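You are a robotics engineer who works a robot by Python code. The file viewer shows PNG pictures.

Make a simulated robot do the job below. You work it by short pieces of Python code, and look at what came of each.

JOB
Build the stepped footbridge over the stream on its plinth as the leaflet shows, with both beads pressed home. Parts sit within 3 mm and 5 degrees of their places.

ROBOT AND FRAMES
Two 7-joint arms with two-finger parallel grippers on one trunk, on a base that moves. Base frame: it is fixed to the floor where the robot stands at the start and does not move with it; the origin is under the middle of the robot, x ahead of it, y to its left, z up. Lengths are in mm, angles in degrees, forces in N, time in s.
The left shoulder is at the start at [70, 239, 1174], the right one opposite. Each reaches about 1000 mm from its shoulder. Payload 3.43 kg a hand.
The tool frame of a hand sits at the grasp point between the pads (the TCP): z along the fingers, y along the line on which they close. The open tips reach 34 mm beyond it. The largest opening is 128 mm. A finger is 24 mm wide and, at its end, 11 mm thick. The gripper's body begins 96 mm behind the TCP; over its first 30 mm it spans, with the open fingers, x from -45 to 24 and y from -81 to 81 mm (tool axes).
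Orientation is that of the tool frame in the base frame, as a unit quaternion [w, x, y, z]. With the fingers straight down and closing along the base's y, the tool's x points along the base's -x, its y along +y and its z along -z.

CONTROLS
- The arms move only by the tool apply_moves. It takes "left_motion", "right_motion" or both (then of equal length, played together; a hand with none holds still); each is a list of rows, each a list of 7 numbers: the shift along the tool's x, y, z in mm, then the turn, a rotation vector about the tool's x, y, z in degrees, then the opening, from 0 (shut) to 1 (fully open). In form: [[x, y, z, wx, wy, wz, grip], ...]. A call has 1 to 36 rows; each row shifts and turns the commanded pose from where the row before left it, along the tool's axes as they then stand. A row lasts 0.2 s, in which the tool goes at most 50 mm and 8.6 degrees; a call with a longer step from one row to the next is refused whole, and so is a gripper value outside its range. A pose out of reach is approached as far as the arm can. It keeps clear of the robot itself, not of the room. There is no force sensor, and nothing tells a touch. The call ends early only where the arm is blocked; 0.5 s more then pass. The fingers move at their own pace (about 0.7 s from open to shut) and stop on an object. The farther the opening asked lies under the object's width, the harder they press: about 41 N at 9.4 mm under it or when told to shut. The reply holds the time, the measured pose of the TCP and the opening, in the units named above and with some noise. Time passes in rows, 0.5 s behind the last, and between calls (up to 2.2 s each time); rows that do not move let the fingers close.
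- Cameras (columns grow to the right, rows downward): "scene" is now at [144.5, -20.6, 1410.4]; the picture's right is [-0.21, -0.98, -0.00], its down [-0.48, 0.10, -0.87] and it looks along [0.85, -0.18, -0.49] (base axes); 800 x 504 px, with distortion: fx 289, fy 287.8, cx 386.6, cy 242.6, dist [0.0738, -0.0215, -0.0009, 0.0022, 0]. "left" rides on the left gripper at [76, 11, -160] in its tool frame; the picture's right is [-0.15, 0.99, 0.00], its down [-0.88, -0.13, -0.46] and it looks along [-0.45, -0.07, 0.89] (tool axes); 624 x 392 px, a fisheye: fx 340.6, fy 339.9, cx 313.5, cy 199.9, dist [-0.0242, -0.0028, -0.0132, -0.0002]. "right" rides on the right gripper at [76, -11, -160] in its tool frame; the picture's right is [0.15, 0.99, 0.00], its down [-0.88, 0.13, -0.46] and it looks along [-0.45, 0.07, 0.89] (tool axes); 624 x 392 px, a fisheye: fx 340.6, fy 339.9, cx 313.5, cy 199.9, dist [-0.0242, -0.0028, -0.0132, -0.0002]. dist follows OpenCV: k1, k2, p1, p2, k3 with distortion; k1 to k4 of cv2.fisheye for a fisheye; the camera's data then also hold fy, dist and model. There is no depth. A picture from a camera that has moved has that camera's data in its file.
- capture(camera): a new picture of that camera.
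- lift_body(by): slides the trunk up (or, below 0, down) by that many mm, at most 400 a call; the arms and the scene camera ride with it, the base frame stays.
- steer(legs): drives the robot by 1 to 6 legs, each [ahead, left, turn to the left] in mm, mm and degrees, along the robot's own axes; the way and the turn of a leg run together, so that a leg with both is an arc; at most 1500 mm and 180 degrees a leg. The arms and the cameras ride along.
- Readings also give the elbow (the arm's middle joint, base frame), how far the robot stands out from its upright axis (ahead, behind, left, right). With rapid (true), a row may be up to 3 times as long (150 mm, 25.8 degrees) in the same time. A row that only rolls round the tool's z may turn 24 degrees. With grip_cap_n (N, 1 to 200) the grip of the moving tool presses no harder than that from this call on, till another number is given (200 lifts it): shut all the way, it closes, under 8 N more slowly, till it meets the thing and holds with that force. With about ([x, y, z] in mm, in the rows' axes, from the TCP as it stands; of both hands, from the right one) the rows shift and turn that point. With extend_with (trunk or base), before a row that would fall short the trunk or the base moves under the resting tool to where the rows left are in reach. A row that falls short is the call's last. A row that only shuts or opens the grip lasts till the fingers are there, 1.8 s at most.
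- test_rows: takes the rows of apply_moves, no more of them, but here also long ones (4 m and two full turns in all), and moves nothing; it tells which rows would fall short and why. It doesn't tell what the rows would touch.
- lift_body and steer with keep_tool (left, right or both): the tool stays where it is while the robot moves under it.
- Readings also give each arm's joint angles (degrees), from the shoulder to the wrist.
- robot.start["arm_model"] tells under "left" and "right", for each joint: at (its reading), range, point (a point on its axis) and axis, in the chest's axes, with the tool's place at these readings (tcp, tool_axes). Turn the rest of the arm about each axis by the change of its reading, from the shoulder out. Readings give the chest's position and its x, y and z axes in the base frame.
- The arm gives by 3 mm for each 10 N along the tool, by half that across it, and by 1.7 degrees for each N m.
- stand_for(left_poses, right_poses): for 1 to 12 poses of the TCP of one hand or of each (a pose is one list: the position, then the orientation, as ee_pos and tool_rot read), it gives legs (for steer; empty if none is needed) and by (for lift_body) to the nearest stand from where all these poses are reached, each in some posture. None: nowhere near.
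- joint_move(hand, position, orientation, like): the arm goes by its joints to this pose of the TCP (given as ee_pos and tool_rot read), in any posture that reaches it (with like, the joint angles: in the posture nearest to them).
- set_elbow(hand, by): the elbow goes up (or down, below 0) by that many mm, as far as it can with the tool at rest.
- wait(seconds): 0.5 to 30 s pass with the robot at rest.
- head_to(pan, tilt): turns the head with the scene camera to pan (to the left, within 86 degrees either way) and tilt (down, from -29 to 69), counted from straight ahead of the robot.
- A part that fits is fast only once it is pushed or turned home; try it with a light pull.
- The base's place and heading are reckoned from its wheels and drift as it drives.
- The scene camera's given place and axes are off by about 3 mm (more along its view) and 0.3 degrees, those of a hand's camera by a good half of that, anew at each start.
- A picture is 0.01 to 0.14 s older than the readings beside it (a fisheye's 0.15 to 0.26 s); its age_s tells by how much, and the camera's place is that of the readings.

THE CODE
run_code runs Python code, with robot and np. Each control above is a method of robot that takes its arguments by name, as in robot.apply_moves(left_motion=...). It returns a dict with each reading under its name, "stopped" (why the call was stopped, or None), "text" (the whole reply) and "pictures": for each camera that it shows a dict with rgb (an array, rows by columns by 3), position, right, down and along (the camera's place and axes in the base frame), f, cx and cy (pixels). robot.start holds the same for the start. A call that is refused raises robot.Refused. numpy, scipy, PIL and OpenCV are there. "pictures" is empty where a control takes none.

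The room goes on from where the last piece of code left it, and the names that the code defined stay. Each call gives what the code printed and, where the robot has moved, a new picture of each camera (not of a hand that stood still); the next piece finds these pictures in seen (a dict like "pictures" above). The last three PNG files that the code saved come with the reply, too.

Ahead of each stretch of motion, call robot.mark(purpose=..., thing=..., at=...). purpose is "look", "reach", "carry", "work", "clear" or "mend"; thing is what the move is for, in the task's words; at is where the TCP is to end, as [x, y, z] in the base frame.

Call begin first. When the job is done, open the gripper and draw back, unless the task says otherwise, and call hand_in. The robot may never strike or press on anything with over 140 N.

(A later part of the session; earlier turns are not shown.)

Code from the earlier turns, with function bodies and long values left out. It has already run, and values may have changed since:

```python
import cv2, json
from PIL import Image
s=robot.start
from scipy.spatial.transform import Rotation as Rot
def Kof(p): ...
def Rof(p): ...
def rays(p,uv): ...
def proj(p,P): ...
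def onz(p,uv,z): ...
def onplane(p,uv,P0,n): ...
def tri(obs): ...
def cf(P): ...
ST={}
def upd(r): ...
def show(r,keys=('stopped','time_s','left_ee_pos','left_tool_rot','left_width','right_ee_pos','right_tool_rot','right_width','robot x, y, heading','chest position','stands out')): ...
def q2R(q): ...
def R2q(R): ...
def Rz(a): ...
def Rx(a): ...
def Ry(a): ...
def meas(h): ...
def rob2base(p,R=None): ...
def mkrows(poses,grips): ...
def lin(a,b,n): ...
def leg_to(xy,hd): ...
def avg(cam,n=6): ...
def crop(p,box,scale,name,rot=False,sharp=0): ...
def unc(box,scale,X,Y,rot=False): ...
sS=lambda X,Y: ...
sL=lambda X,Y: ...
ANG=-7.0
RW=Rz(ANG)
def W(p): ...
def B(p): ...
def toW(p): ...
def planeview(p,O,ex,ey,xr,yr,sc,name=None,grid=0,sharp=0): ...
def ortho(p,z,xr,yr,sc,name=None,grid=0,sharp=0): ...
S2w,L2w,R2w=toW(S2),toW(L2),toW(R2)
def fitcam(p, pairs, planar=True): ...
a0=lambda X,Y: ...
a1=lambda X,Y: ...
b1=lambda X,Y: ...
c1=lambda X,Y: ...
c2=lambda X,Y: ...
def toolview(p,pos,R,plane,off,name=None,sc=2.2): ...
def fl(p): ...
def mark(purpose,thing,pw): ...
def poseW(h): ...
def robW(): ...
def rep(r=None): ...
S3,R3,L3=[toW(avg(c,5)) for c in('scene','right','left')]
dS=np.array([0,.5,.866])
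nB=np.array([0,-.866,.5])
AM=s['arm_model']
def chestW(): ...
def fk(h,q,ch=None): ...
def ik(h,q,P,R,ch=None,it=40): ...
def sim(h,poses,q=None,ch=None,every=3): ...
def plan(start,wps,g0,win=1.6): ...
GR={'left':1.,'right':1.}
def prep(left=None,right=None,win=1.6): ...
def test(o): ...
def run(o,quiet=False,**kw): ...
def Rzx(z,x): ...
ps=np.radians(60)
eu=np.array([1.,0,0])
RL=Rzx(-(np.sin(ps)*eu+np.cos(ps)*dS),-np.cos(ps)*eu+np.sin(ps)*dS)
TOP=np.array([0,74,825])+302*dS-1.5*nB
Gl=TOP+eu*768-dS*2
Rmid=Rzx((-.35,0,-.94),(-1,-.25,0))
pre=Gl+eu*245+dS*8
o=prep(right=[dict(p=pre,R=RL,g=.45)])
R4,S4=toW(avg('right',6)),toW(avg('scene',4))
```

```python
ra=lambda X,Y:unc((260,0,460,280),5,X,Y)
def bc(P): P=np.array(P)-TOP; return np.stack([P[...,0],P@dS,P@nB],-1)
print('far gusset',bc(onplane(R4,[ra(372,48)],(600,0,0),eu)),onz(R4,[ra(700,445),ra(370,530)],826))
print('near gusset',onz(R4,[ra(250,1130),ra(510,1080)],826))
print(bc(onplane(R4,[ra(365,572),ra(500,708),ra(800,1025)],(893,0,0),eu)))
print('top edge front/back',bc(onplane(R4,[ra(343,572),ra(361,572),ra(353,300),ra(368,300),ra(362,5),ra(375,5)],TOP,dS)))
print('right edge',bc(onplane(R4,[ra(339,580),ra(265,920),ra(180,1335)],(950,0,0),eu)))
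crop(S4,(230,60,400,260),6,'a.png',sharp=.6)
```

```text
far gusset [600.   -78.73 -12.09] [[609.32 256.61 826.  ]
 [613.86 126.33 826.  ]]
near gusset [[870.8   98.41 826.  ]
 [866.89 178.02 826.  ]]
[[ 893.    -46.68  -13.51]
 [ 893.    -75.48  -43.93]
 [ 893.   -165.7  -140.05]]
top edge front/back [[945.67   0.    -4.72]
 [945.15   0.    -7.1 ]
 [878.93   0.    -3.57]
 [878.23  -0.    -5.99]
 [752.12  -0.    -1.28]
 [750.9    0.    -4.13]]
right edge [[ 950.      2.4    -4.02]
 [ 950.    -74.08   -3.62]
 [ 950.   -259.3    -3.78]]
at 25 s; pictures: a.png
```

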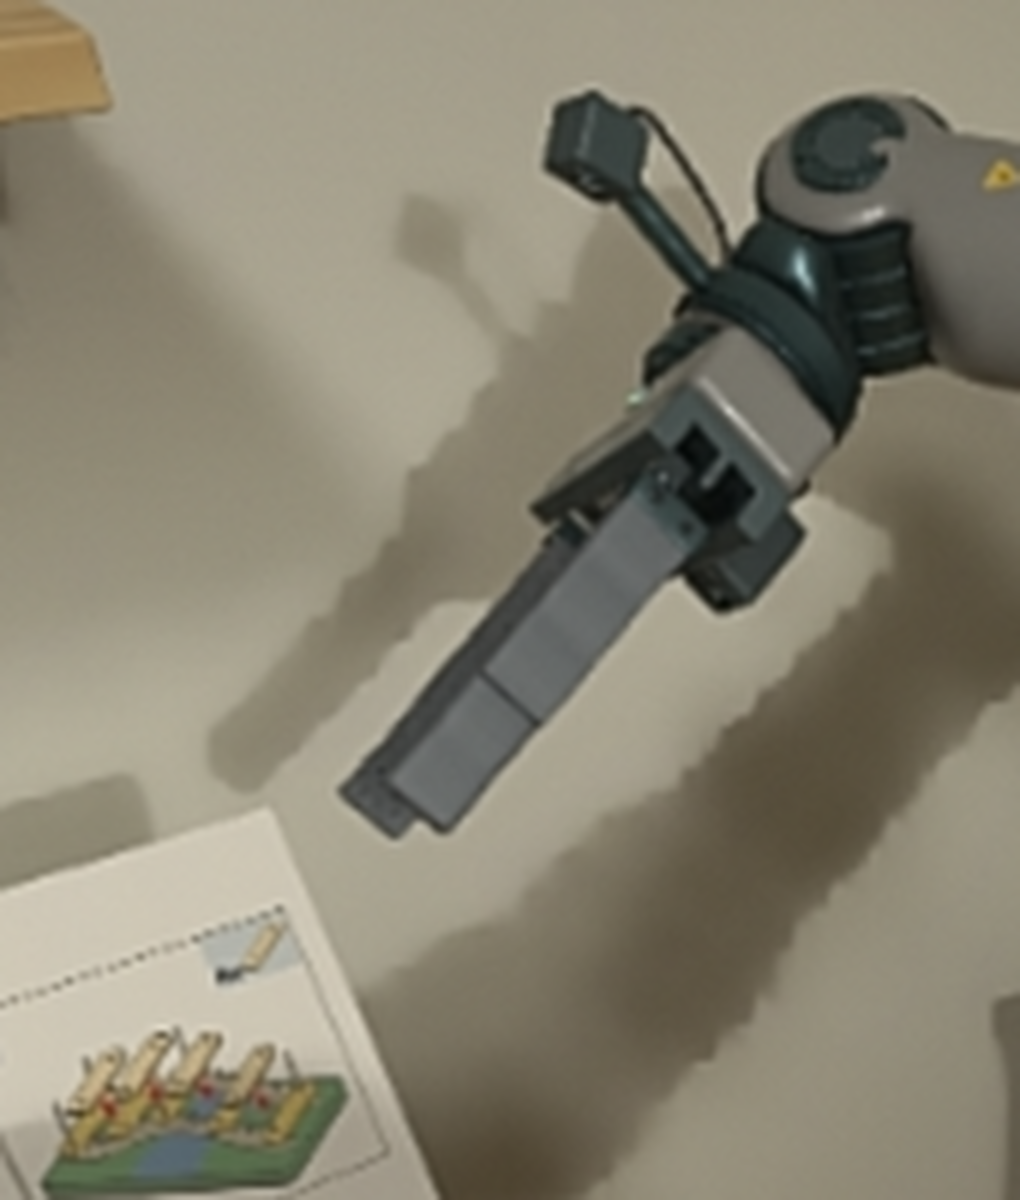

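```python
RL2=Rz(0.9)@RL
Gl=TOP+eu*758-2.8*nB+dS*0.5
ue=Rz(.9)@eu
o=prep(right=[dict(p=Gl+ue*150+dS*11,R=RL2,g=.4,v=40),dict(p=Gl+ue*25+dS*10,v=40,g=.3),dict(p=Gl,v=14),dict(t=1.2)])
mark('reach','the leaflet that blocks the plinth',Gl)
if test(o):
    r=run(o)
    r=upd(robot.apply_moves(right_motion=[[0,0,0,0,0,0,0]]));GR['right']=0;rep(r)
    R5=toW(avg('right',3));S5=toW(avg('scene',3))
    p,R=poseW('right')
    mark('carry','the leaflet that blocks the plinth',p+[0,0,7])
    r=run(prep(right=[dict(p=p+[0,0,7],v=3.5)]))
    S6=toW(avg('scene',3))
    Image.fromarray(np.hstack([crop(S5,(150,170,380,400),3.3,None),crop(S6,(150,170,380,400),3.3,None)])).save('a.png')
    for a in(S5,S6):
        o_=planeview(a,(0,74,825),(1,0,0),dS,(700,960),(0,250),2).mean(2).astype(np.float32)
        if a is S5:o0=o_
    print(cv2.phaseCorrelate(o0,o_,cv2.createHanningWindow(o0.shape[::-1],cv2.CV_32F)))
```

```text
11 rows: every row is in reach
left [ 471.23   72.07 1047.6 ] z [ 0.  0. -1.] x [-0.01 -1.   -0.  ] w 128.0 elb [ 199.84 -104.63 1195.3 ] [92.8, 62.8, -73.5, 124.2, 101.8, -104.8, 63.0]
right [ 758.97  227.19 1084.7 ] z [-0.86 -0.26 -0.44] x [-0.51  0.42  0.75] w 39.1 elb [1215.33   56.84 1186.8 ] [92.1, 28.0, -91.0, 82.0, -29.4, 57.3, -38.4]
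t 28.1 robot [ 806.81 -398.75   89.8 ] chest z 1172.4
left [ 471.22   72.16 1047.5 ] z [ 0.  0. -1.] x [-0.01 -1.   -0.  ] w 128.0 elb [ 199.84 -104.63 1195.3 ] [92.8, 62.8, -73.5, 124.2, 101.8, -104.8, 63.0]
right [ 760.25  228.25 1083.3 ] z [-0.86 -0.26 -0.44] x [-0.51  0.42  0.75] w 2.5 elb [1215.37   56.54 1188.3 ] [92.1, 28.1, -91.1, 82.0, -29.4, 57.4, -38.4]
t 28.9 robot [ 806.8  -398.65   89.8 ] chest z 1172.4
left [ 471.22   72.16 1047.6 ] z [ 0.  0. -1.] x [-0.01 -1.   -0.  ] w 128.0 elb [ 199.84 -104.63 1195.3 ] [92.8, 62.8, -73.5, 124.2, 101.8, -104.8, 63.0]
right [ 759.13  227.51 1091.8 ] z [-0.86 -0.26 -0.44] x [-0.51  0.42  0.75] w 2.5 elb [1214.01   57.78 1190.1 ] [92.7, 28.0, -90.9, 82.0, -29.5, 57.7, -37.9]
t 30.3 robot [ 806.81 -398.75   89.8 ] chest z 1172.4
((-2.420645903232696, -10.161372575900316), 0.5555366267451534)
at 30 s; pictures: scene, right, a.png
```

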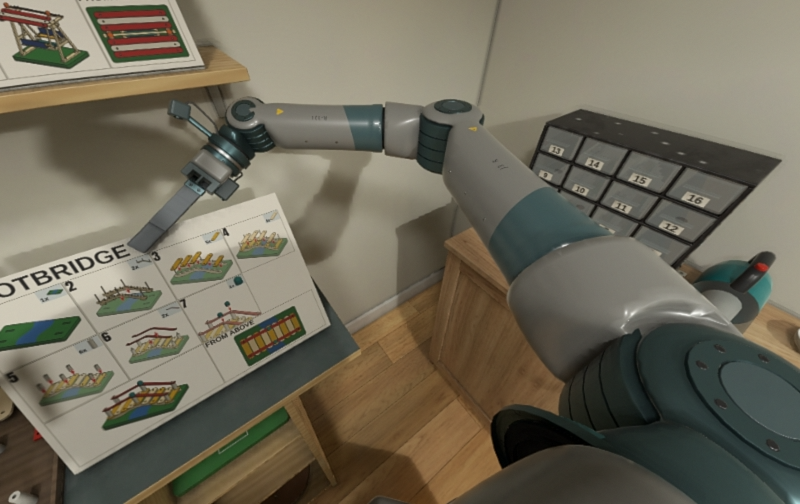

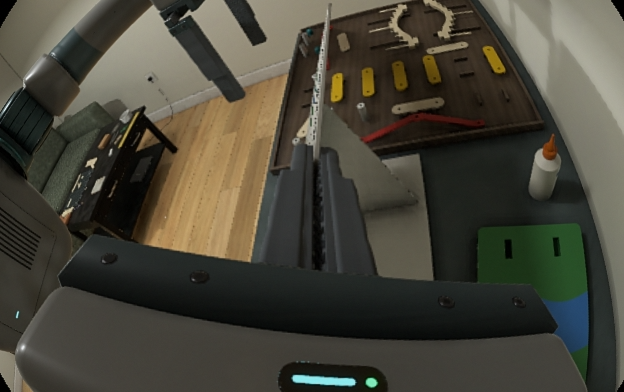

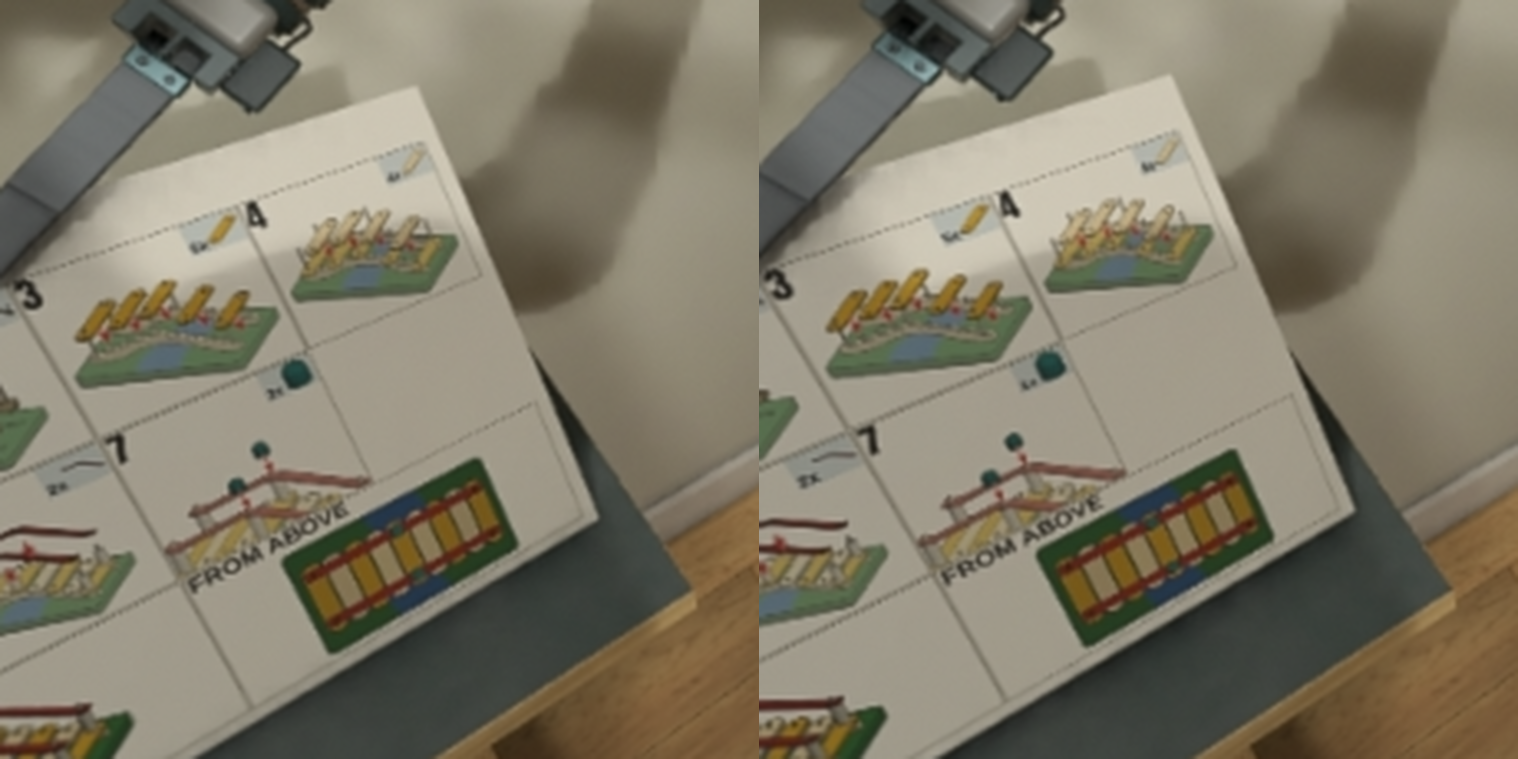

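```python
LEAF_HOME=(np.array([760.25,228.25,1083.3]),RL2.copy())
RP=Rz(-90)@RL
PARK=np.array([1516,-65,1083.3-12])
o=prep(right=[dict(p=(860,200,1096),v=25),dict(p=(1120,160,1105),R=Rz(-12)@RL,v=36),dict(p=(1400,10,1105),R=Rz(-80)@RL,v=36,w=6.5),dict(p=PARK+[0,0,22],R=RP,v=28)],win=2.5)
sim('right',o['right'][0],every=4)
if test(o):
    mark('carry','the leaflet that blocks the plinth',PARK); r=run(o)
```

```text
0 [ 759.  228. 1092.] q [ 92.  28. -91.  81. -29.  58. -38.] e 0.0 elb [1211.   60. 1190.] wr [ 962.  289. 1195.]
4 [ 824.  210. 1094.] q [ 93.  36. -90.  87. -29.  61. -39.] e 0.0 elb [1266.   32. 1190.] wr [1027.  271. 1198.]
8 [ 947.  187. 1099.] q [ 93.  51. -90.  93. -28.  65. -41.] e 0.0 elb [1353.  -40. 1188.] wr [1154.  233. 1202.]
12 [1084.  165. 1104.] q [ 93.  66. -89.  92. -27.  73. -44.] e 0.0 elb [1417. -129. 1185.] wr [1296.  187. 1206.]
16 [1199.  118. 1105.] q [ 94.  86. -90. 101. -30.  65. -37.] e 0.0 elb [1464. -269. 1179.] wr [1404.   63. 1207.]
20 [1304.   61. 1105.] q [ 95. 105. -88. 110. -37.  54. -26.] e 0.0 elb [1461. -413. 1169.] wr [1466.  -77. 1207.]
24 [1408.    5. 1104.] q [ 92. 119. -86. 112. -44.  45. -17.] e 0.0 elb [1429. -515. 1171.] wr [1501. -186. 1206.]
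28 [1498.  -54. 1095.] q [ 94. 125. -87. 104. -42.  50. -22.] e 0.0 elb [1407. -554. 1160.] wr [1563. -256. 1197.]
30 [1516.  -65. 1093.] q [ 95. 126. -88. 101. -42.  51. -23.] e 0.0 elb [1404. -559. 1158.] wr [1575. -269. 1195.]
30 rows: every row is in reach
left [ 472.49   70.81 1049.5 ] z [ 0.  0. -1.] x [-0.01 -1.    0.  ] w 128.0 elb [ 200.36 -107.18 1192.2 ] [94.1, 62.5, -74.3, 123.4, 102.4, -104.9, 62.7]
right [1516.09  -64.72 1093.7 ] z [-0.26  0.86 -0.44] x [0.43 0.51 0.75] w 2.5 elb [1407.83 -559.9  1157.9 ] [92.8, 125.9, -85.7, 101.6, -41.2, 51.5, -22.6]
t 37.4 robot [ 806.81 -398.75   89.8 ] chest z 1166.3
at 37 s; pictures: scene, right
```

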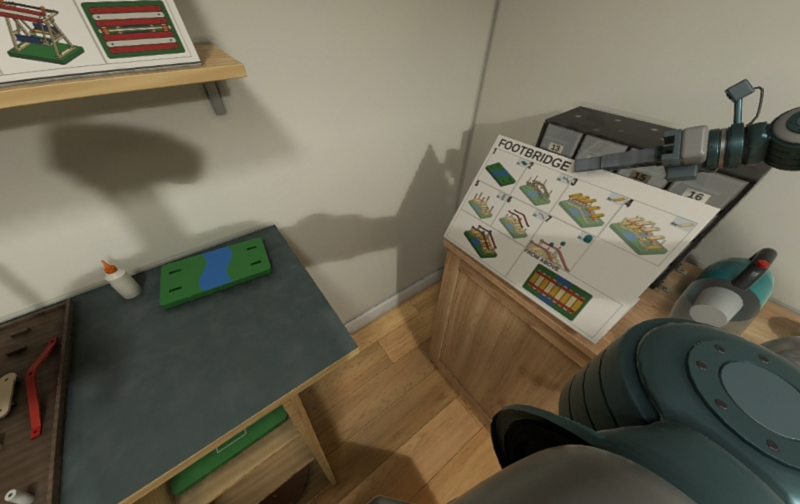

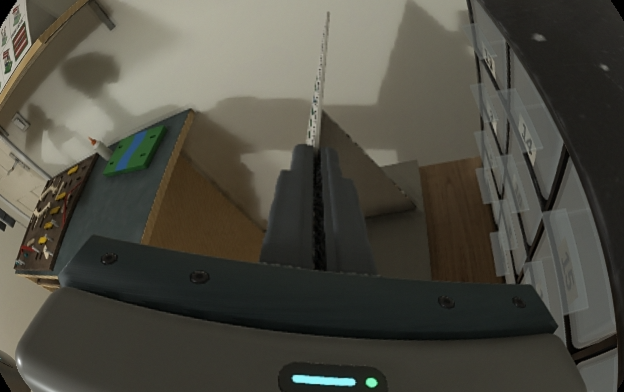

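```python
Ra=toW(avg('right',3));Sa=toW(avg('scene',3))
print(tri([(Ra,(477,157)),(S3,(513,207))]))
o=prep(right=[dict(p=PARK+[0,0,6],v=12),dict(p=PARK+[0,0,-1],v=4)])
mark('carry','the leaflet that blocks the plinth',PARK); r=run(o)
Rb=toW(avg('right',3));Sb=toW(avg('scene',3))
Image.fromarray(np.hstack([crop(Ra,(280,0,520,280),3,None),crop(Rb,(280,0,520,280),3,None)])).save('a.png')
Image.fromarray(np.hstack([crop(Sa,(430,200,660,370),3.2,None),crop(Sb,(430,200,660,370),3.2,None)])).save('b.png')
```

```text
(array([1639.61,  129.99,  840.12]), [array([0.7, 5.1]), array([-1. , -1.9])])
left [ 472.42   70.6  1049.5 ] z [ 0. -0. -1.] x [-0.01 -1.    0.  ] w 128.0 elb [ 200.36 -107.18 1192.2 ] [94.1, 62.5, -74.3, 123.4, 102.4, -104.9, 62.7]
right [1515.1   -64.03 1071.8 ] z [-0.26  0.87 -0.43] x [0.44 0.5  0.75] w 2.5 elb [1405.26 -560.32 1150.  ] [94.7, 126.3, -89.9, 101.9, -40.7, 49.7, -25.4]
t 38.7 robot [ 806.81 -398.75   89.8 ] chest z 1166.3
at 39 s; pictures: scene, right, a.png, b.png
```

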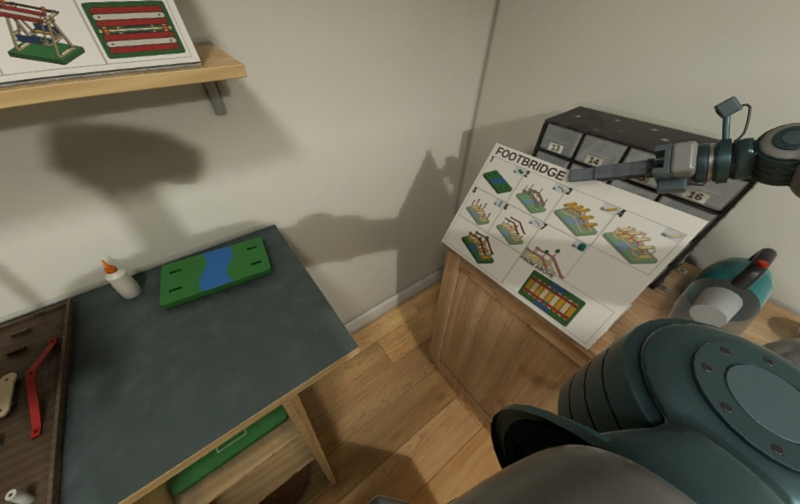

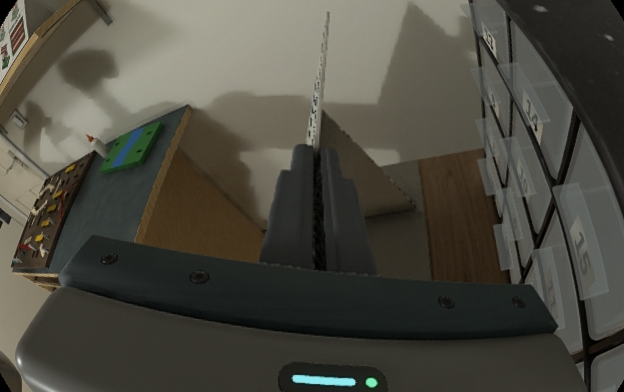

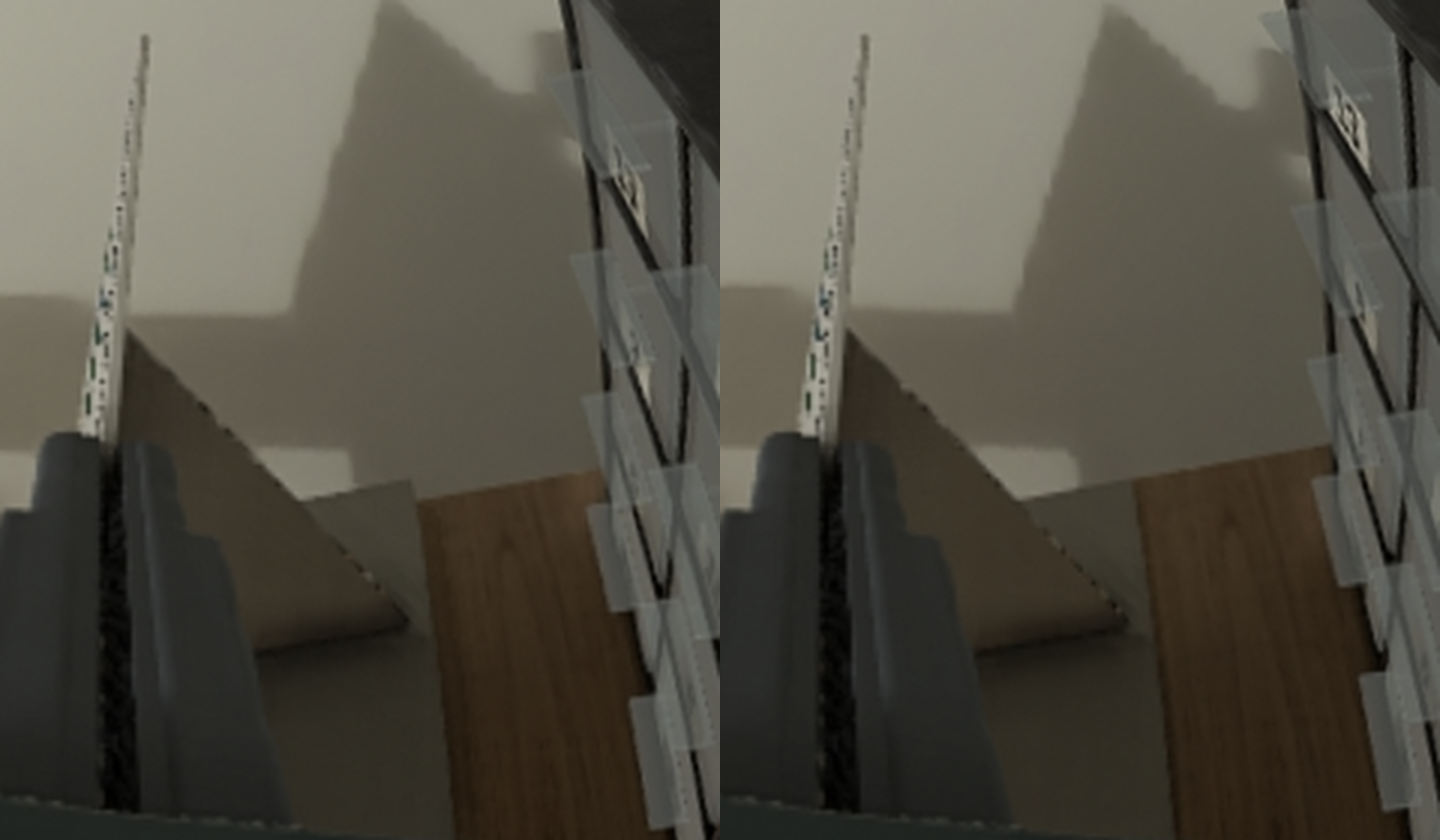

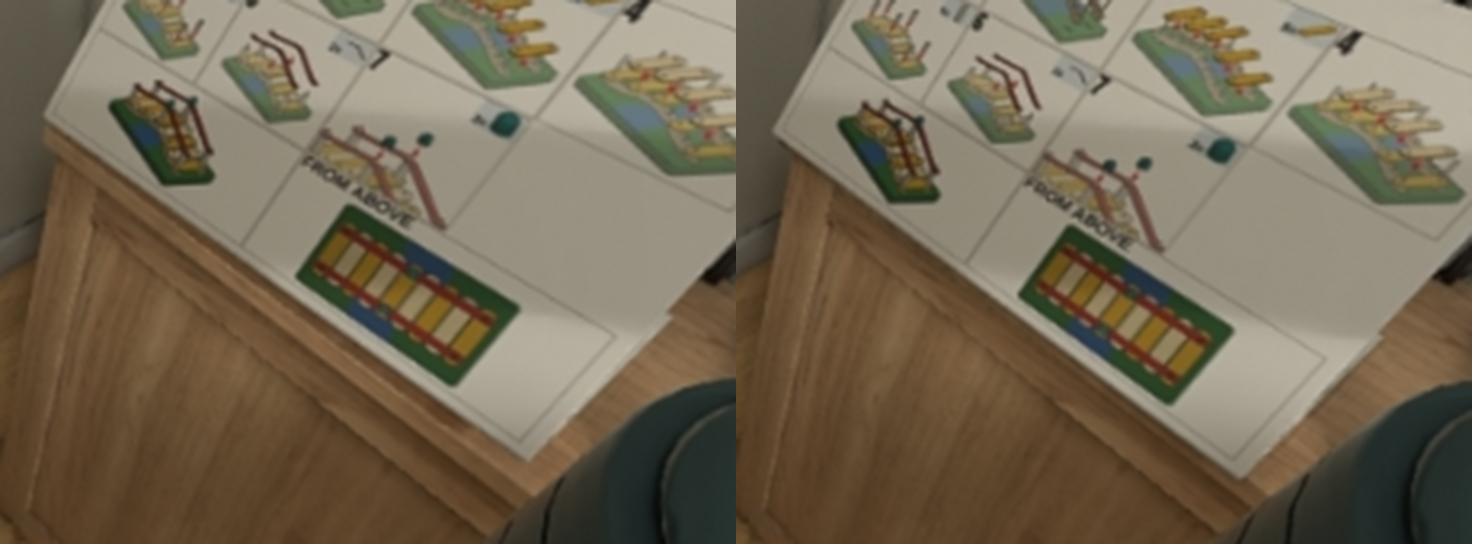

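```python
def sweep(pa,pb,xr,yr,zs,sc=2):
    out=[]
    for z in zs:
        a=ortho(pa,z,xr,yr,sc).mean(2).astype(np.float32);b=ortho(pb,z,xr,yr,sc).mean(2).astype(np.float32)
        a-=cv2.GaussianBlur(a,(0,0),12);b-=cv2.GaussianBlur(b,(0,0),12)
        out.append(float((a*b).sum()/np.sqrt((a*a).sum()*(b*b).sum())))
    return dict(zip(zs,np.round(out,2)))
print(sweep(R3,Rb,(1560,1615),(0,135),list(range(796,820,2))))
print('counter corner',tri([(R3,(495,107)),(R2w,(268,54))]), 'back corner',tri([(R4,unc((420,10,620,290),5,920,1197)),(Rb,(189,105))]))
print('plate rear corner',tri([(R4,ra(700,323)),(R5,(419,154))]))
d=rays(Rb,[(280+(1135-720)/3,478/3)])[0];print(onplane(Rb,[(280+(1135-720)/3,478/3)],(0,167,0),(0,1,0)))
```

```text
{796: np.float64(0.01), 798: np.float64(0.37), 800: np.float64(0.62), 802: np.float64(0.45), 804: np.float64(0.03), 806: np.float64(-0.26), 808: np.float64(-0.31), 810: np.float64(-0.24), 812: np.float64(-0.1), 814: np.float64(0.05), 816: np.float64(0.1), 818: np.float64(0.02)}
counter corner (array([978.83,   5.68, 813.7 ]), [array([ 0.2, -0.7]), array([-0.2,  0.8])]) back corner (array([973.24, 511.68, 815.56]), [array([0.9, 0.5]), array([-0.4,  0.4])])
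plate rear corner (array([527.16, 267.05, 824.06]), [array([ 0.5, -0.1]), array([-0.7,  0.1])])
[1552.4   167.    802.26]
at 39 s; pictures: none, as the robot has not moved
```

```python
p,R=poseW('right')
PARK=p+[0,0,-7.5]
mark('carry','the leaflet that blocks the plinth',PARK)
r=run(prep(right=[dict(p=PARK,v=4)]),quiet=True);print(poseW('right')[0])
Rc=toW(avg('right',3))
PARKPOSE=poseW('right')
mark('clear','the leaflet that blocks the plinth',PARK)
r=upd(robot.apply_moves(right_motion=[[0,0,0,0,0,0,.25]]));GR['right']=.25
Rd=toW(avg('right',3))
Image.fromarray(np.hstack([crop(a,(280,0,440,280),3,None) for a in(Rb,Rc,Rd)])).save('a.png')
def RV(yaw=0,tilt=0):
    # fingers down; yaw 0: camera on the robot's side (-v), closing along u; tilt>0: tips lean away from the camera side
    return Rz(yaw)@Rx(tilt)@Rzx((0,0,-1),(0,-1,0))
upP=Rz(-90)@dS
o=prep(right=[dict(p=PARK+upP*50-RP[:,2]*15,v=25),dict(p=(1370,-50,1135),R=Rzx((-.15,.75,-.65),(.75,-.2,.3)),g=.6),dict(p=(1140,120,1020),R=RV(-6,25),g=1)],win=2.5)
sim('right',o['right'][0],every=4);test(o)
```

```text
[1515.39  -65.61 1068.5 ]
0 [1516.  -63. 1062.] q [ 95. 125. -91. 101. -41.  49. -26.] e 0.0 elb [1408. -560. 1147.] wr [1577. -267. 1165.]
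4 [1531.  -74. 1112.] q [ 90. 125. -82.  99. -40.  54. -19.] e 0.0 elb [1408. -561. 1170.] wr [1588. -278. 1217.]
8 [1446.  -62. 1126.] q [ 68. 131. -71. 117. -41.  37.  21.] e 0.0 elb [1382. -576. 1274.] wr [1485. -255. 1256.]
12 [1358.  -41. 1128.] q [ 41. 139. -57. 131. -36.  19.  58.] e 0.0 elb [1341. -527. 1409.] wr [1387. -217. 1283.]
16 [1289.   10. 1095.] q [ 11. 147. -41. 142.   2.  -7.  65.] e 0.5 elb [1292. -383. 1513.] wr [1288. -153. 1265.]
20 [1222.   60. 1061.] q [ -6. 147. -17. 143.  47. -21.  68.] e 0.2 elb [1283. -273. 1517.] wr [1204.  -77. 1252.]
24 [1154.  110. 1027.] q [-22. 147.   4. 135.  75. -29.  83.] e 0.0 elb [1273. -176. 1491.] wr [1140.    5. 1238.]
26 [1140.  120. 1020.] q [-25. 147.   8. 133.  79. -30.  86.] e 0.2 elb [1272. -159. 1483.] wr [1130.   21. 1234.]
26 rows: every row is in reach
at 44 s; pictures: scene, right, a.png
```

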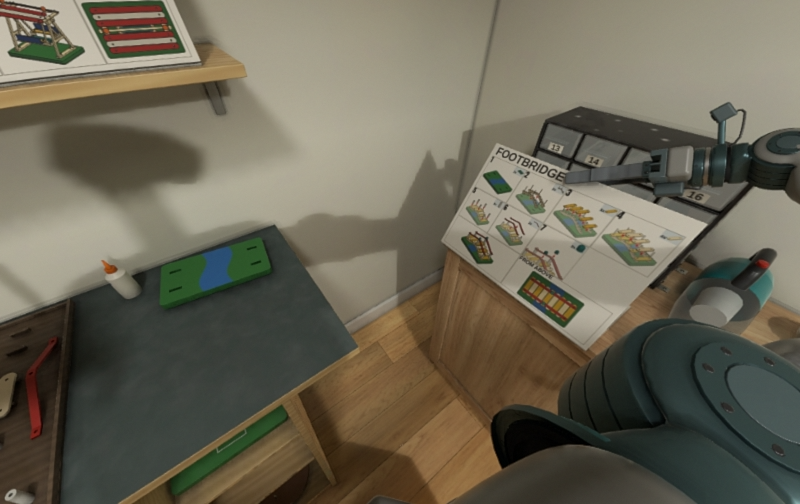

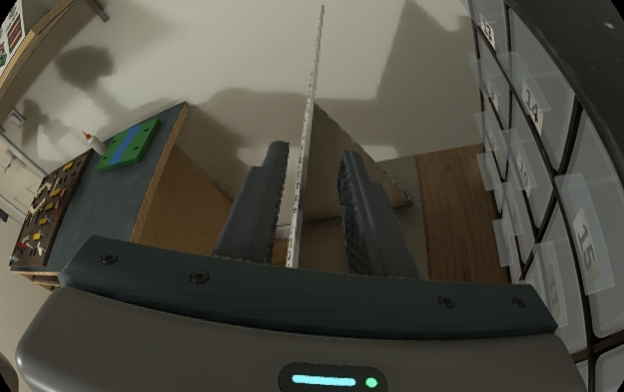

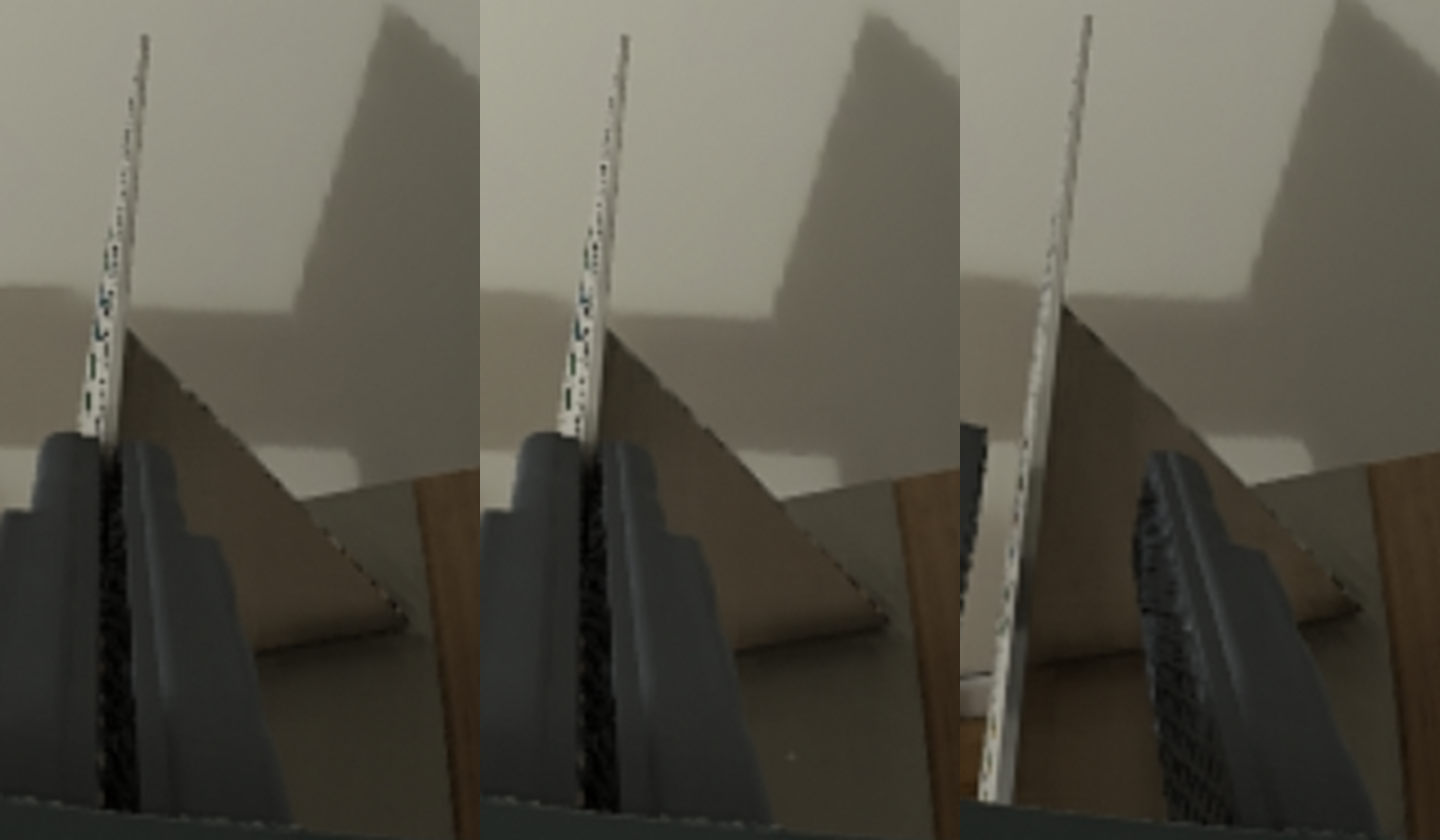

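```python
PARK=np.array([1515.1,-64.,1071.5])
p,R=poseW('right')
o=prep(right=[dict(p=p+upP*58-RP[:,2]*10+[3,0,0],v=25),dict(p=(1400,40,1130),R=Rzx((-.45,.4,-.8),(-.3,.85,.5)),g=.6),dict(p=(1260,170,1075),R=Rzx((-.2,.3,-.93),(-1,0,.2)),g=.9),dict(p=(1150,230,1000),R=RV(-6,25),g=1)],win=2.5)
sim('right',o['right'][0],every=4);test(o)
```

```text
0 [1516.  -63. 1062.] q [ 95. 125. -91. 101. -41.  49. -26.] e 0.0 elb [1408. -560. 1147.] wr [1577. -267. 1165.]
4 [1538.  -64. 1112.] q [ 92. 122. -82.  95. -41.  58. -24.] e 0.0 elb [1419. -541. 1166.] wr [1604. -263. 1220.]
8 [1446.    6. 1126.] q [ 81. 108. -66.  96. -52.  74. -22.] e 0.0 elb [1457. -440. 1196.] wr [1550. -128. 1291.]
12 [1364.   73. 1116.] q [ 79.  91. -56.  99. -65.  88. -29.] e 0.0 elb [1470. -320. 1182.] wr [1460.   -9. 1315.]
16 [1300.  133. 1091.] q [ 80.  80. -56. 103. -78.  91. -45.] e 0.0 elb [1458. -233. 1167.] wr [1368.   62. 1305.]
20 [1245.  178. 1065.] q [ 81.  70. -59. 105. -89.  93. -66.] e 0.0 elb [1434. -164. 1156.] wr [1283.  109. 1287.]
24 [1206.  200. 1038.] q [ 81.  64. -62. 109. -98.  94. -89.] e 0.0 elb [1415. -126. 1148.] wr [1219.  125. 1261.]
28 [1167.  221. 1012.] q [  80.   59.  -67.  112. -107.   92. -112.] e 0.0 elb [1396.  -96. 1139.] wr [1162.  131. 1230.]
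31 [1150.  230. 1000.] q [  80.   58.  -69.  113. -111.   91. -122.] e 0.0 elb [1388.  -85. 1135.] wr [1139.  131. 1214.]
31 rows: every row is in reach
at 47 s; pictures: scene
```

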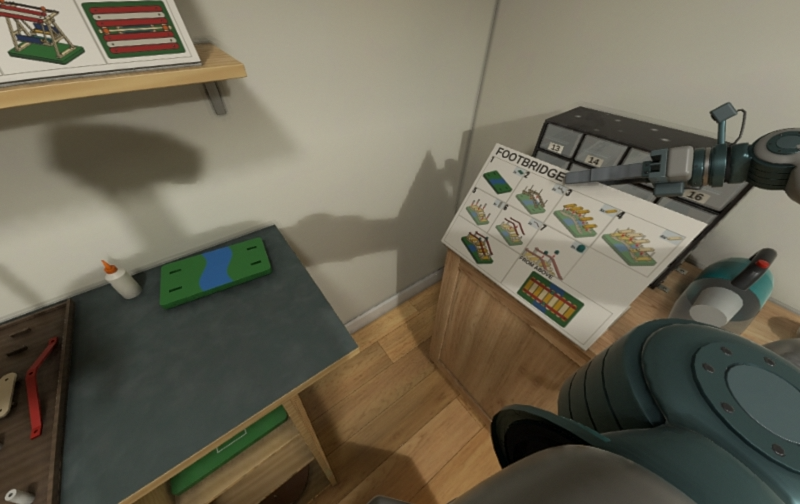

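```python
o=prep(right=[dict(p=p+upP*50-RP[:,2]*10,v=25),dict(p=p+upP*50-RP[:,2]*10+[-15,0,35],v=30),dict(p=(1400,40,1135),R=Rzx((-.45,.4,-.8),(-.3,.85,.5)),g=.6),dict(p=(1260,170,1075),R=Rzx((-.2,.3,-.93),(-1,0,.2)),g=.9),dict(p=(1140,230,985),R=RV(-6,25),g=1)],win=2.2)
mark('clear','the leaflet that blocks the plinth',(1140,230,985))
if test(o):
    r=run(o)
    if not r['stopped']:
        mark('reach','the plinth',(803,295,985))
        r=upd(robot.steer(legs=[leg_to(B([470,-340,0]),90+ANG)]));rep(r)
        r=upd(robot.head_to(pan=0,tilt=50));rep(r)
```

```text
32 rows: every row is in reach
left [ 471.59   71.61 1049.2 ] z [ 0.  0. -1.] x [-0.01 -1.   -0.  ] w 128.0 elb [ 196.5  -106.14 1194.5 ] [93.8, 62.8, -74.4, 124.0, 102.1, -104.5, 62.9]
right [1142.77  230.18  983.7 ] z [ 0.05  0.42 -0.9 ] x [-0.09 -0.9  -0.43] w 127.6 elb [1388.86  -82.15 1131.5 ] [77.6, 57.4, -69.0, 115.7, -114.1, 90.4, -119.6]
t 55.1 robot [ 806.81 -398.75   89.8 ] chest z 1170.5
left [ 124.18  130.81 1048.6 ] z [ 0.  0. -1.] x [-0. -1.  0.] w 128.0 elb [-151.24  -50.81 1196.3 ] [93.8, 62.8, -74.4, 124.0, 102.1, -104.5, 62.8]
right [793.2  292.24 983.9 ] z [ 0.05  0.42 -0.9 ] x [-0.09 -0.9  -0.43] w 127.6 elb [1041.59  -18.3  1128.6 ] [77.6, 57.3, -69.0, 115.7, -114.1, 90.4, -119.5]
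t 57.9 robot [ 454.79 -343.84   89.8 ] chest z 1171.5
left [ 125.49  130.87 1048.  ] z [ 0.  0. -1.] x [-0. -1.  0.] w 128.0 elb [-151.24  -50.81 1196.3 ] [93.8, 62.8, -74.4, 124.0, 102.1, -104.5, 62.9]
right [793.49 291.48 983.1 ] z [ 0.05  0.42 -0.91] x [-0.09 -0.9  -0.42] w 127.6 elb [1041.59  -18.3  1128.6 ] [77.6, 57.3, -69.0, 115.7, -114.1, 90.4, -119.5]
t 59.5 robot [ 454.79 -343.84   89.8 ] chest z 1170.5
at 60 s; pictures: scene, right, left
```

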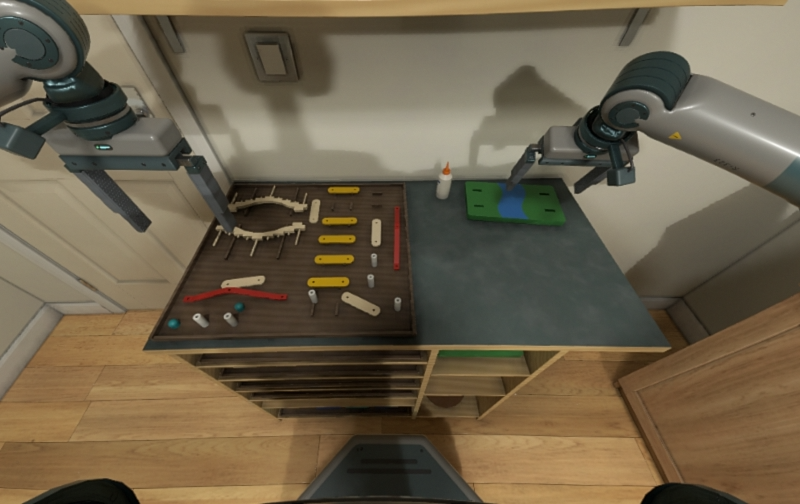

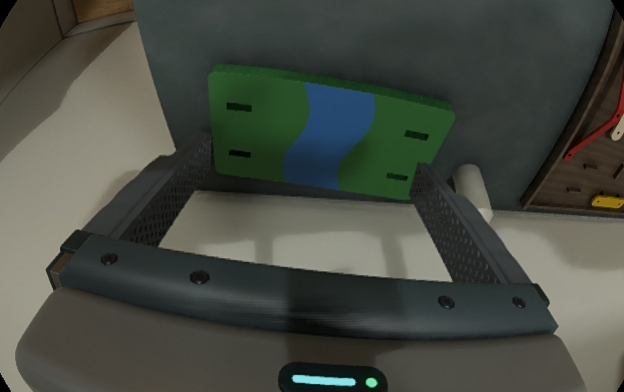

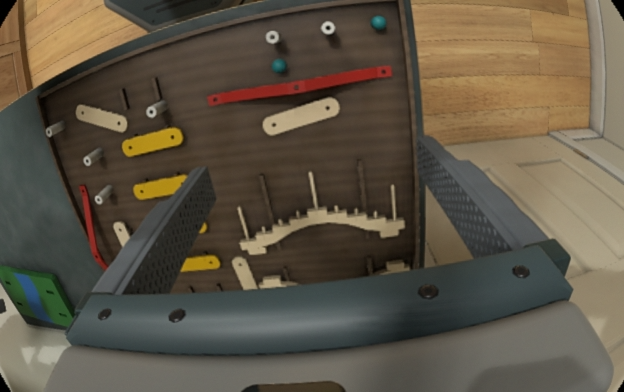

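```python
S7,R7,L7=[toW(avg(c,6)) for c in('scene','right','left')]
def gray(p): return p.get('rgbf',p['rgb']).astype(np.float32).mean(2)
def darkc(p,uv,r=5,it=3,ch=None,rx=None):
    g=gray(p) if ch is None else p.get('rgbf',p['rgb'])[...,ch].astype(np.float32)
    u,v=uv;rx=rx or r
    for i in range(it):
        yy,xx=np.mgrid[int(v-r-2):int(v+r+3),int(u-rx-2):int(u+rx+3)]
        d=np.hypot((xx-u)/rx,(yy-v)/r);a=g[yy,xx]
        bg=np.median(a[(d>.75)&(d<1.15)]);w=np.clip(bg-a,0,None)*(d<1);w=np.clip(w-.15*w.max(),0,None)
        u,v=(w*xx).sum()/w.sum(),(w*yy).sum()/w.sum()
    return np.array([u,v])
sl=[darkc(R7,x,9,ch=1,rx=18) for x in[(417,135),(239,106),(240,153),(397,176)]]
ss=[darkc(S7,x,3,ch=1,rx=7) for x in[(480,207),(549,210),(543,195),(477,192)]]
for a,b in zip(sl,ss): print(a,b,tri([(R7,a),(S7,b)]))
for z in(836,840,844):
    P=onz(R7,sl,z);print(z,P.mean(0),np.linalg.norm(P-np.roll(P,1,0),axis=1))
Image.fromarray(np.vstack([ortho(R7,840,(560,1000),(280,540),3,None,20,.5),ortho(S7,840,(560,1000),(280,540),3,None,20,.5)])).save('a.png')
crop(L7,(215,150,430,292),7,'b.png',rot=True,sharp=.6)
```

```text
[416.52 134.98] [478.36 205.49] (array([700.97, 361.48, 845.99]), [array([-0. , -0.3]), array([-0. , -0.1])])
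[238.08 106.64] [549.46 209.98] (array([869.81, 334.53, 854.43]), [array([-0.6, -1.2]), array([-0.3, -0.4])])
[239.47 153.29] [543.74 193.62] (array([874.39, 392.24, 857.88]), [array([-0. , -0.2]), array([-0. , -0.1])])
[402.11 176.82] [476.94 189.85] (array([705.18, 413.55, 855.33]), [array([0., 0.]), array([0., 0.])])
836 [788.29 392.19 836.  ] [ 64.21 179.33  64.93 184.86]
840 [788.32 388.53 840.  ] [ 63.23 176.57  63.93 182.02]
844 [788.35 384.87 844.  ] [ 62.24 173.81  62.93 179.17]
at 68 s; pictures: a.png, b.png
```

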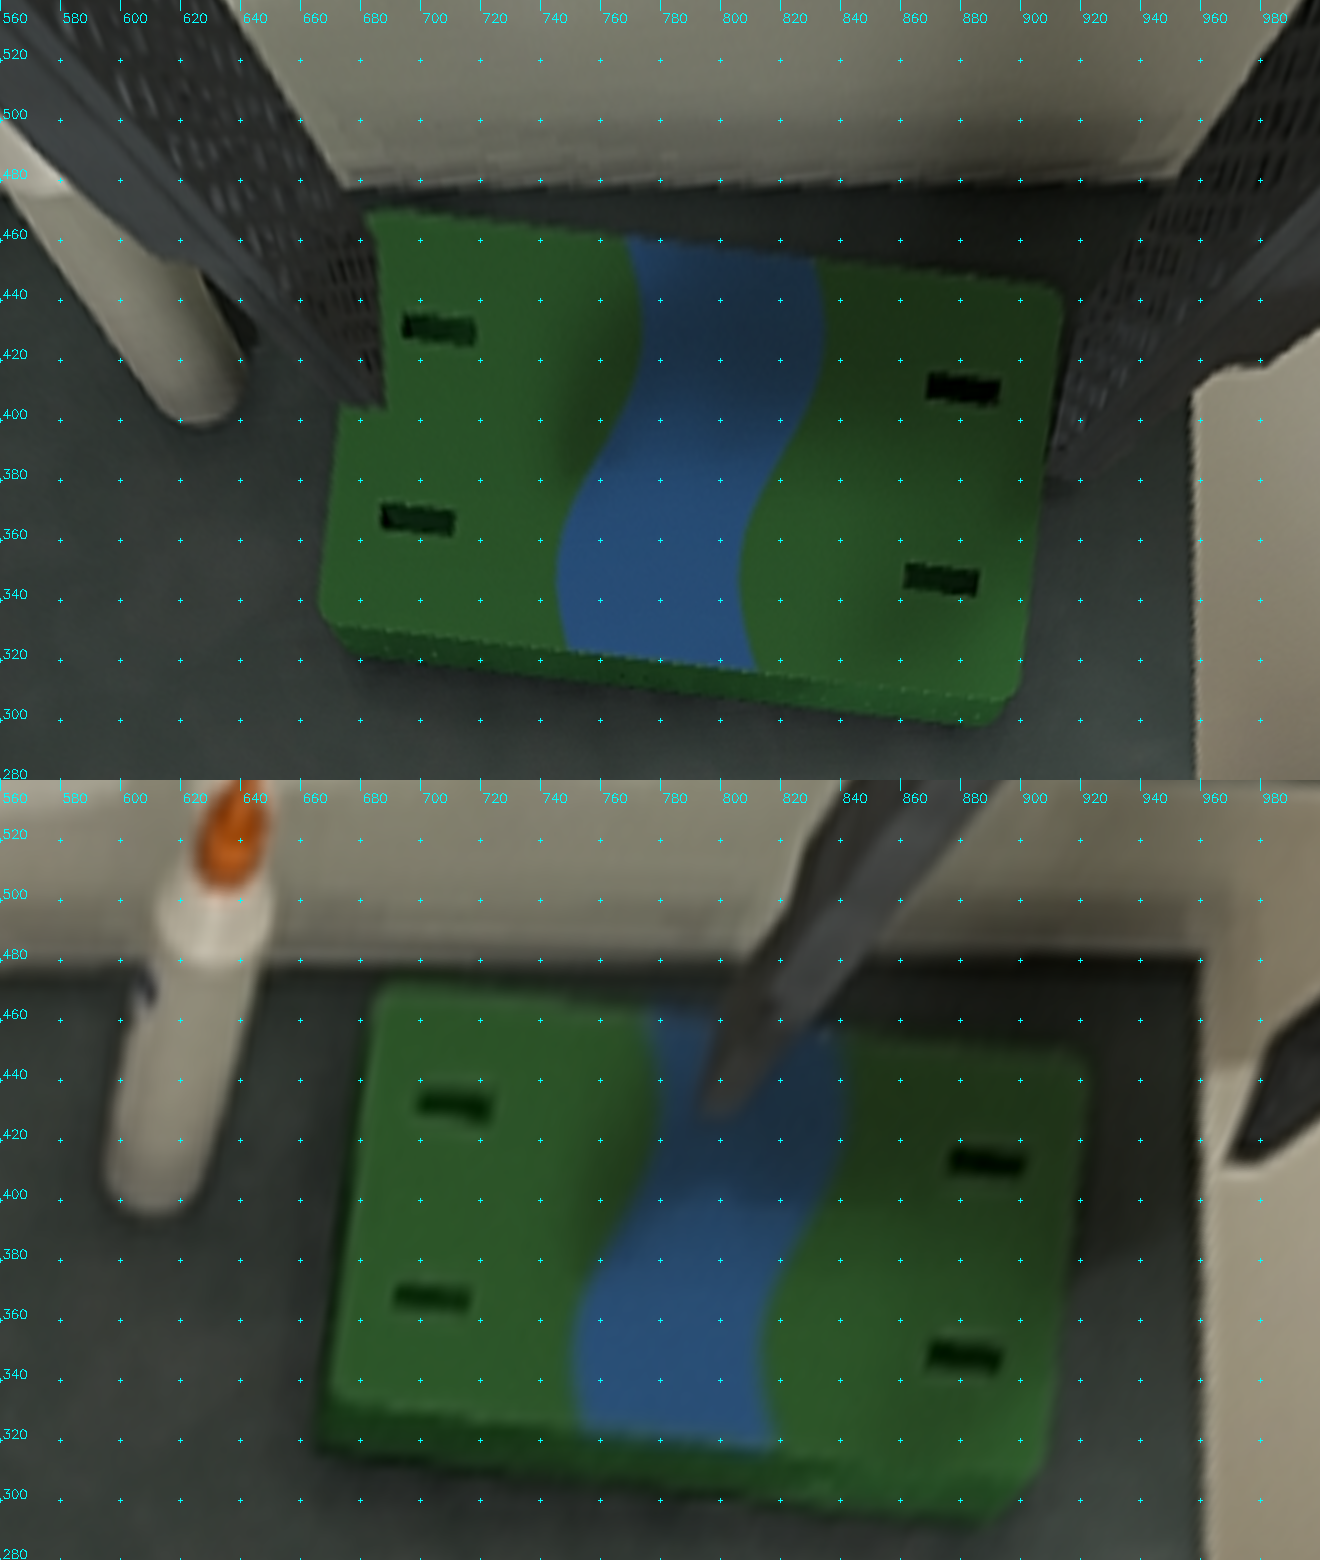

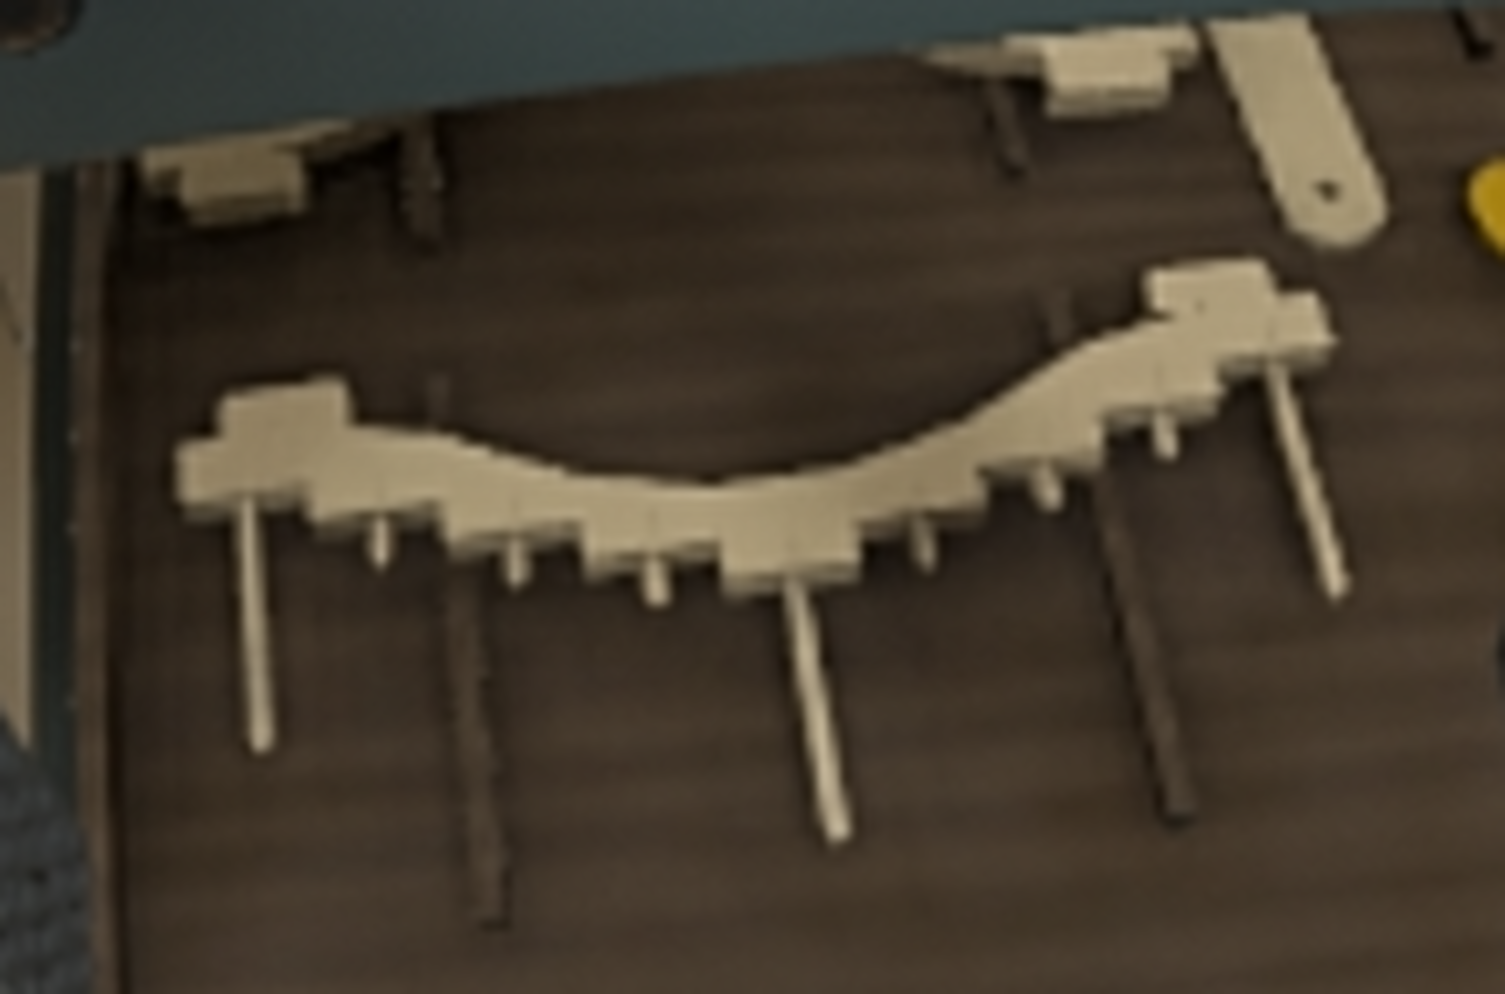

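```python
PL_HOME=(np.array([790.5,388.5,840]),-6.6)
def tip2tcp(tip,R,d=34): return np.array(tip,float)-R[:,2]*d
Rh=RV(-6.6,15); nb=Rz(-6.6)@np.array([0,1.,0])
t0=np.array([790.5,388.5,830])+nb*90
o=prep(right=[dict(p=tip2tcp(t0+[0,0,45]-nb*8,Rh),R=Rh,g=.8,v=36),dict(p=tip2tcp(t0+[0,0,22],Rh),v=20),dict(p=tip2tcp(t0,Rh),v=12),dict(t=1.),dict(p=tip2tcp(t0-nb*12,Rh),v=5)],win=1.4)
sim('right',o['right'][0],every=4)
mark('reach','the plinth',tip2tcp(t0,Rh))
if test(o): r=run(o); print('aim',o['right'][0][-1][0])
```

```text
0 [793. 291. 983.] q [  77.   57.  -69.  115. -114.   90. -120.] e 0.0 elb [1037.  -18. 1127.] wr [ 782.  192. 1197.]
4 [797. 392. 939.] q [  77.   46.  -71.   89. -113.   86. -133.] e 0.0 elb [ 981.   42. 1112.] wr [ 788.  315. 1162.]
8 [800. 469. 881.] q [  77.   34.  -73.   62. -112.   81. -147.] e 0.3 elb [ 910.   91. 1097.] wr [ 793.  408. 1109.]
12 [799. 463. 863.] q [  75.   35.  -73.   63. -113.   79. -146.] e 0.0 elb [ 914.   87. 1087.] wr [ 792.  402. 1091.]
14 [798. 457. 863.] q [  75.   36.  -73.   65. -113.   80. -145.] e 0.0 elb [ 919.   83. 1087.] wr [ 791.  397. 1091.]
14 rows: every row is in reach
left [ 124.98  130.91 1047.9 ] z [ 0.  0. -1.] x [-0. -1.  0.] w 128.0 elb [-148.46  -48.76 1192.4 ] [93.8, 62.9, -74.4, 124.2, 102.2, -104.5, 63.0]
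right [798.73 458.86 865.3 ] z [ 0.03  0.27 -0.96] x [-0.11 -0.96 -0.27] w 102.4 elb [ 927.73   81.97 1089.1 ] [75.3, 36.6, -73.2, 67.4, -113.0, 79.5, -144.1]
t 71.5 robot [ 454.78 -343.74   89.8 ] chest z 1171.9
aim [798.45 457.24 862.84]
at 72 s; pictures: scene, right
```

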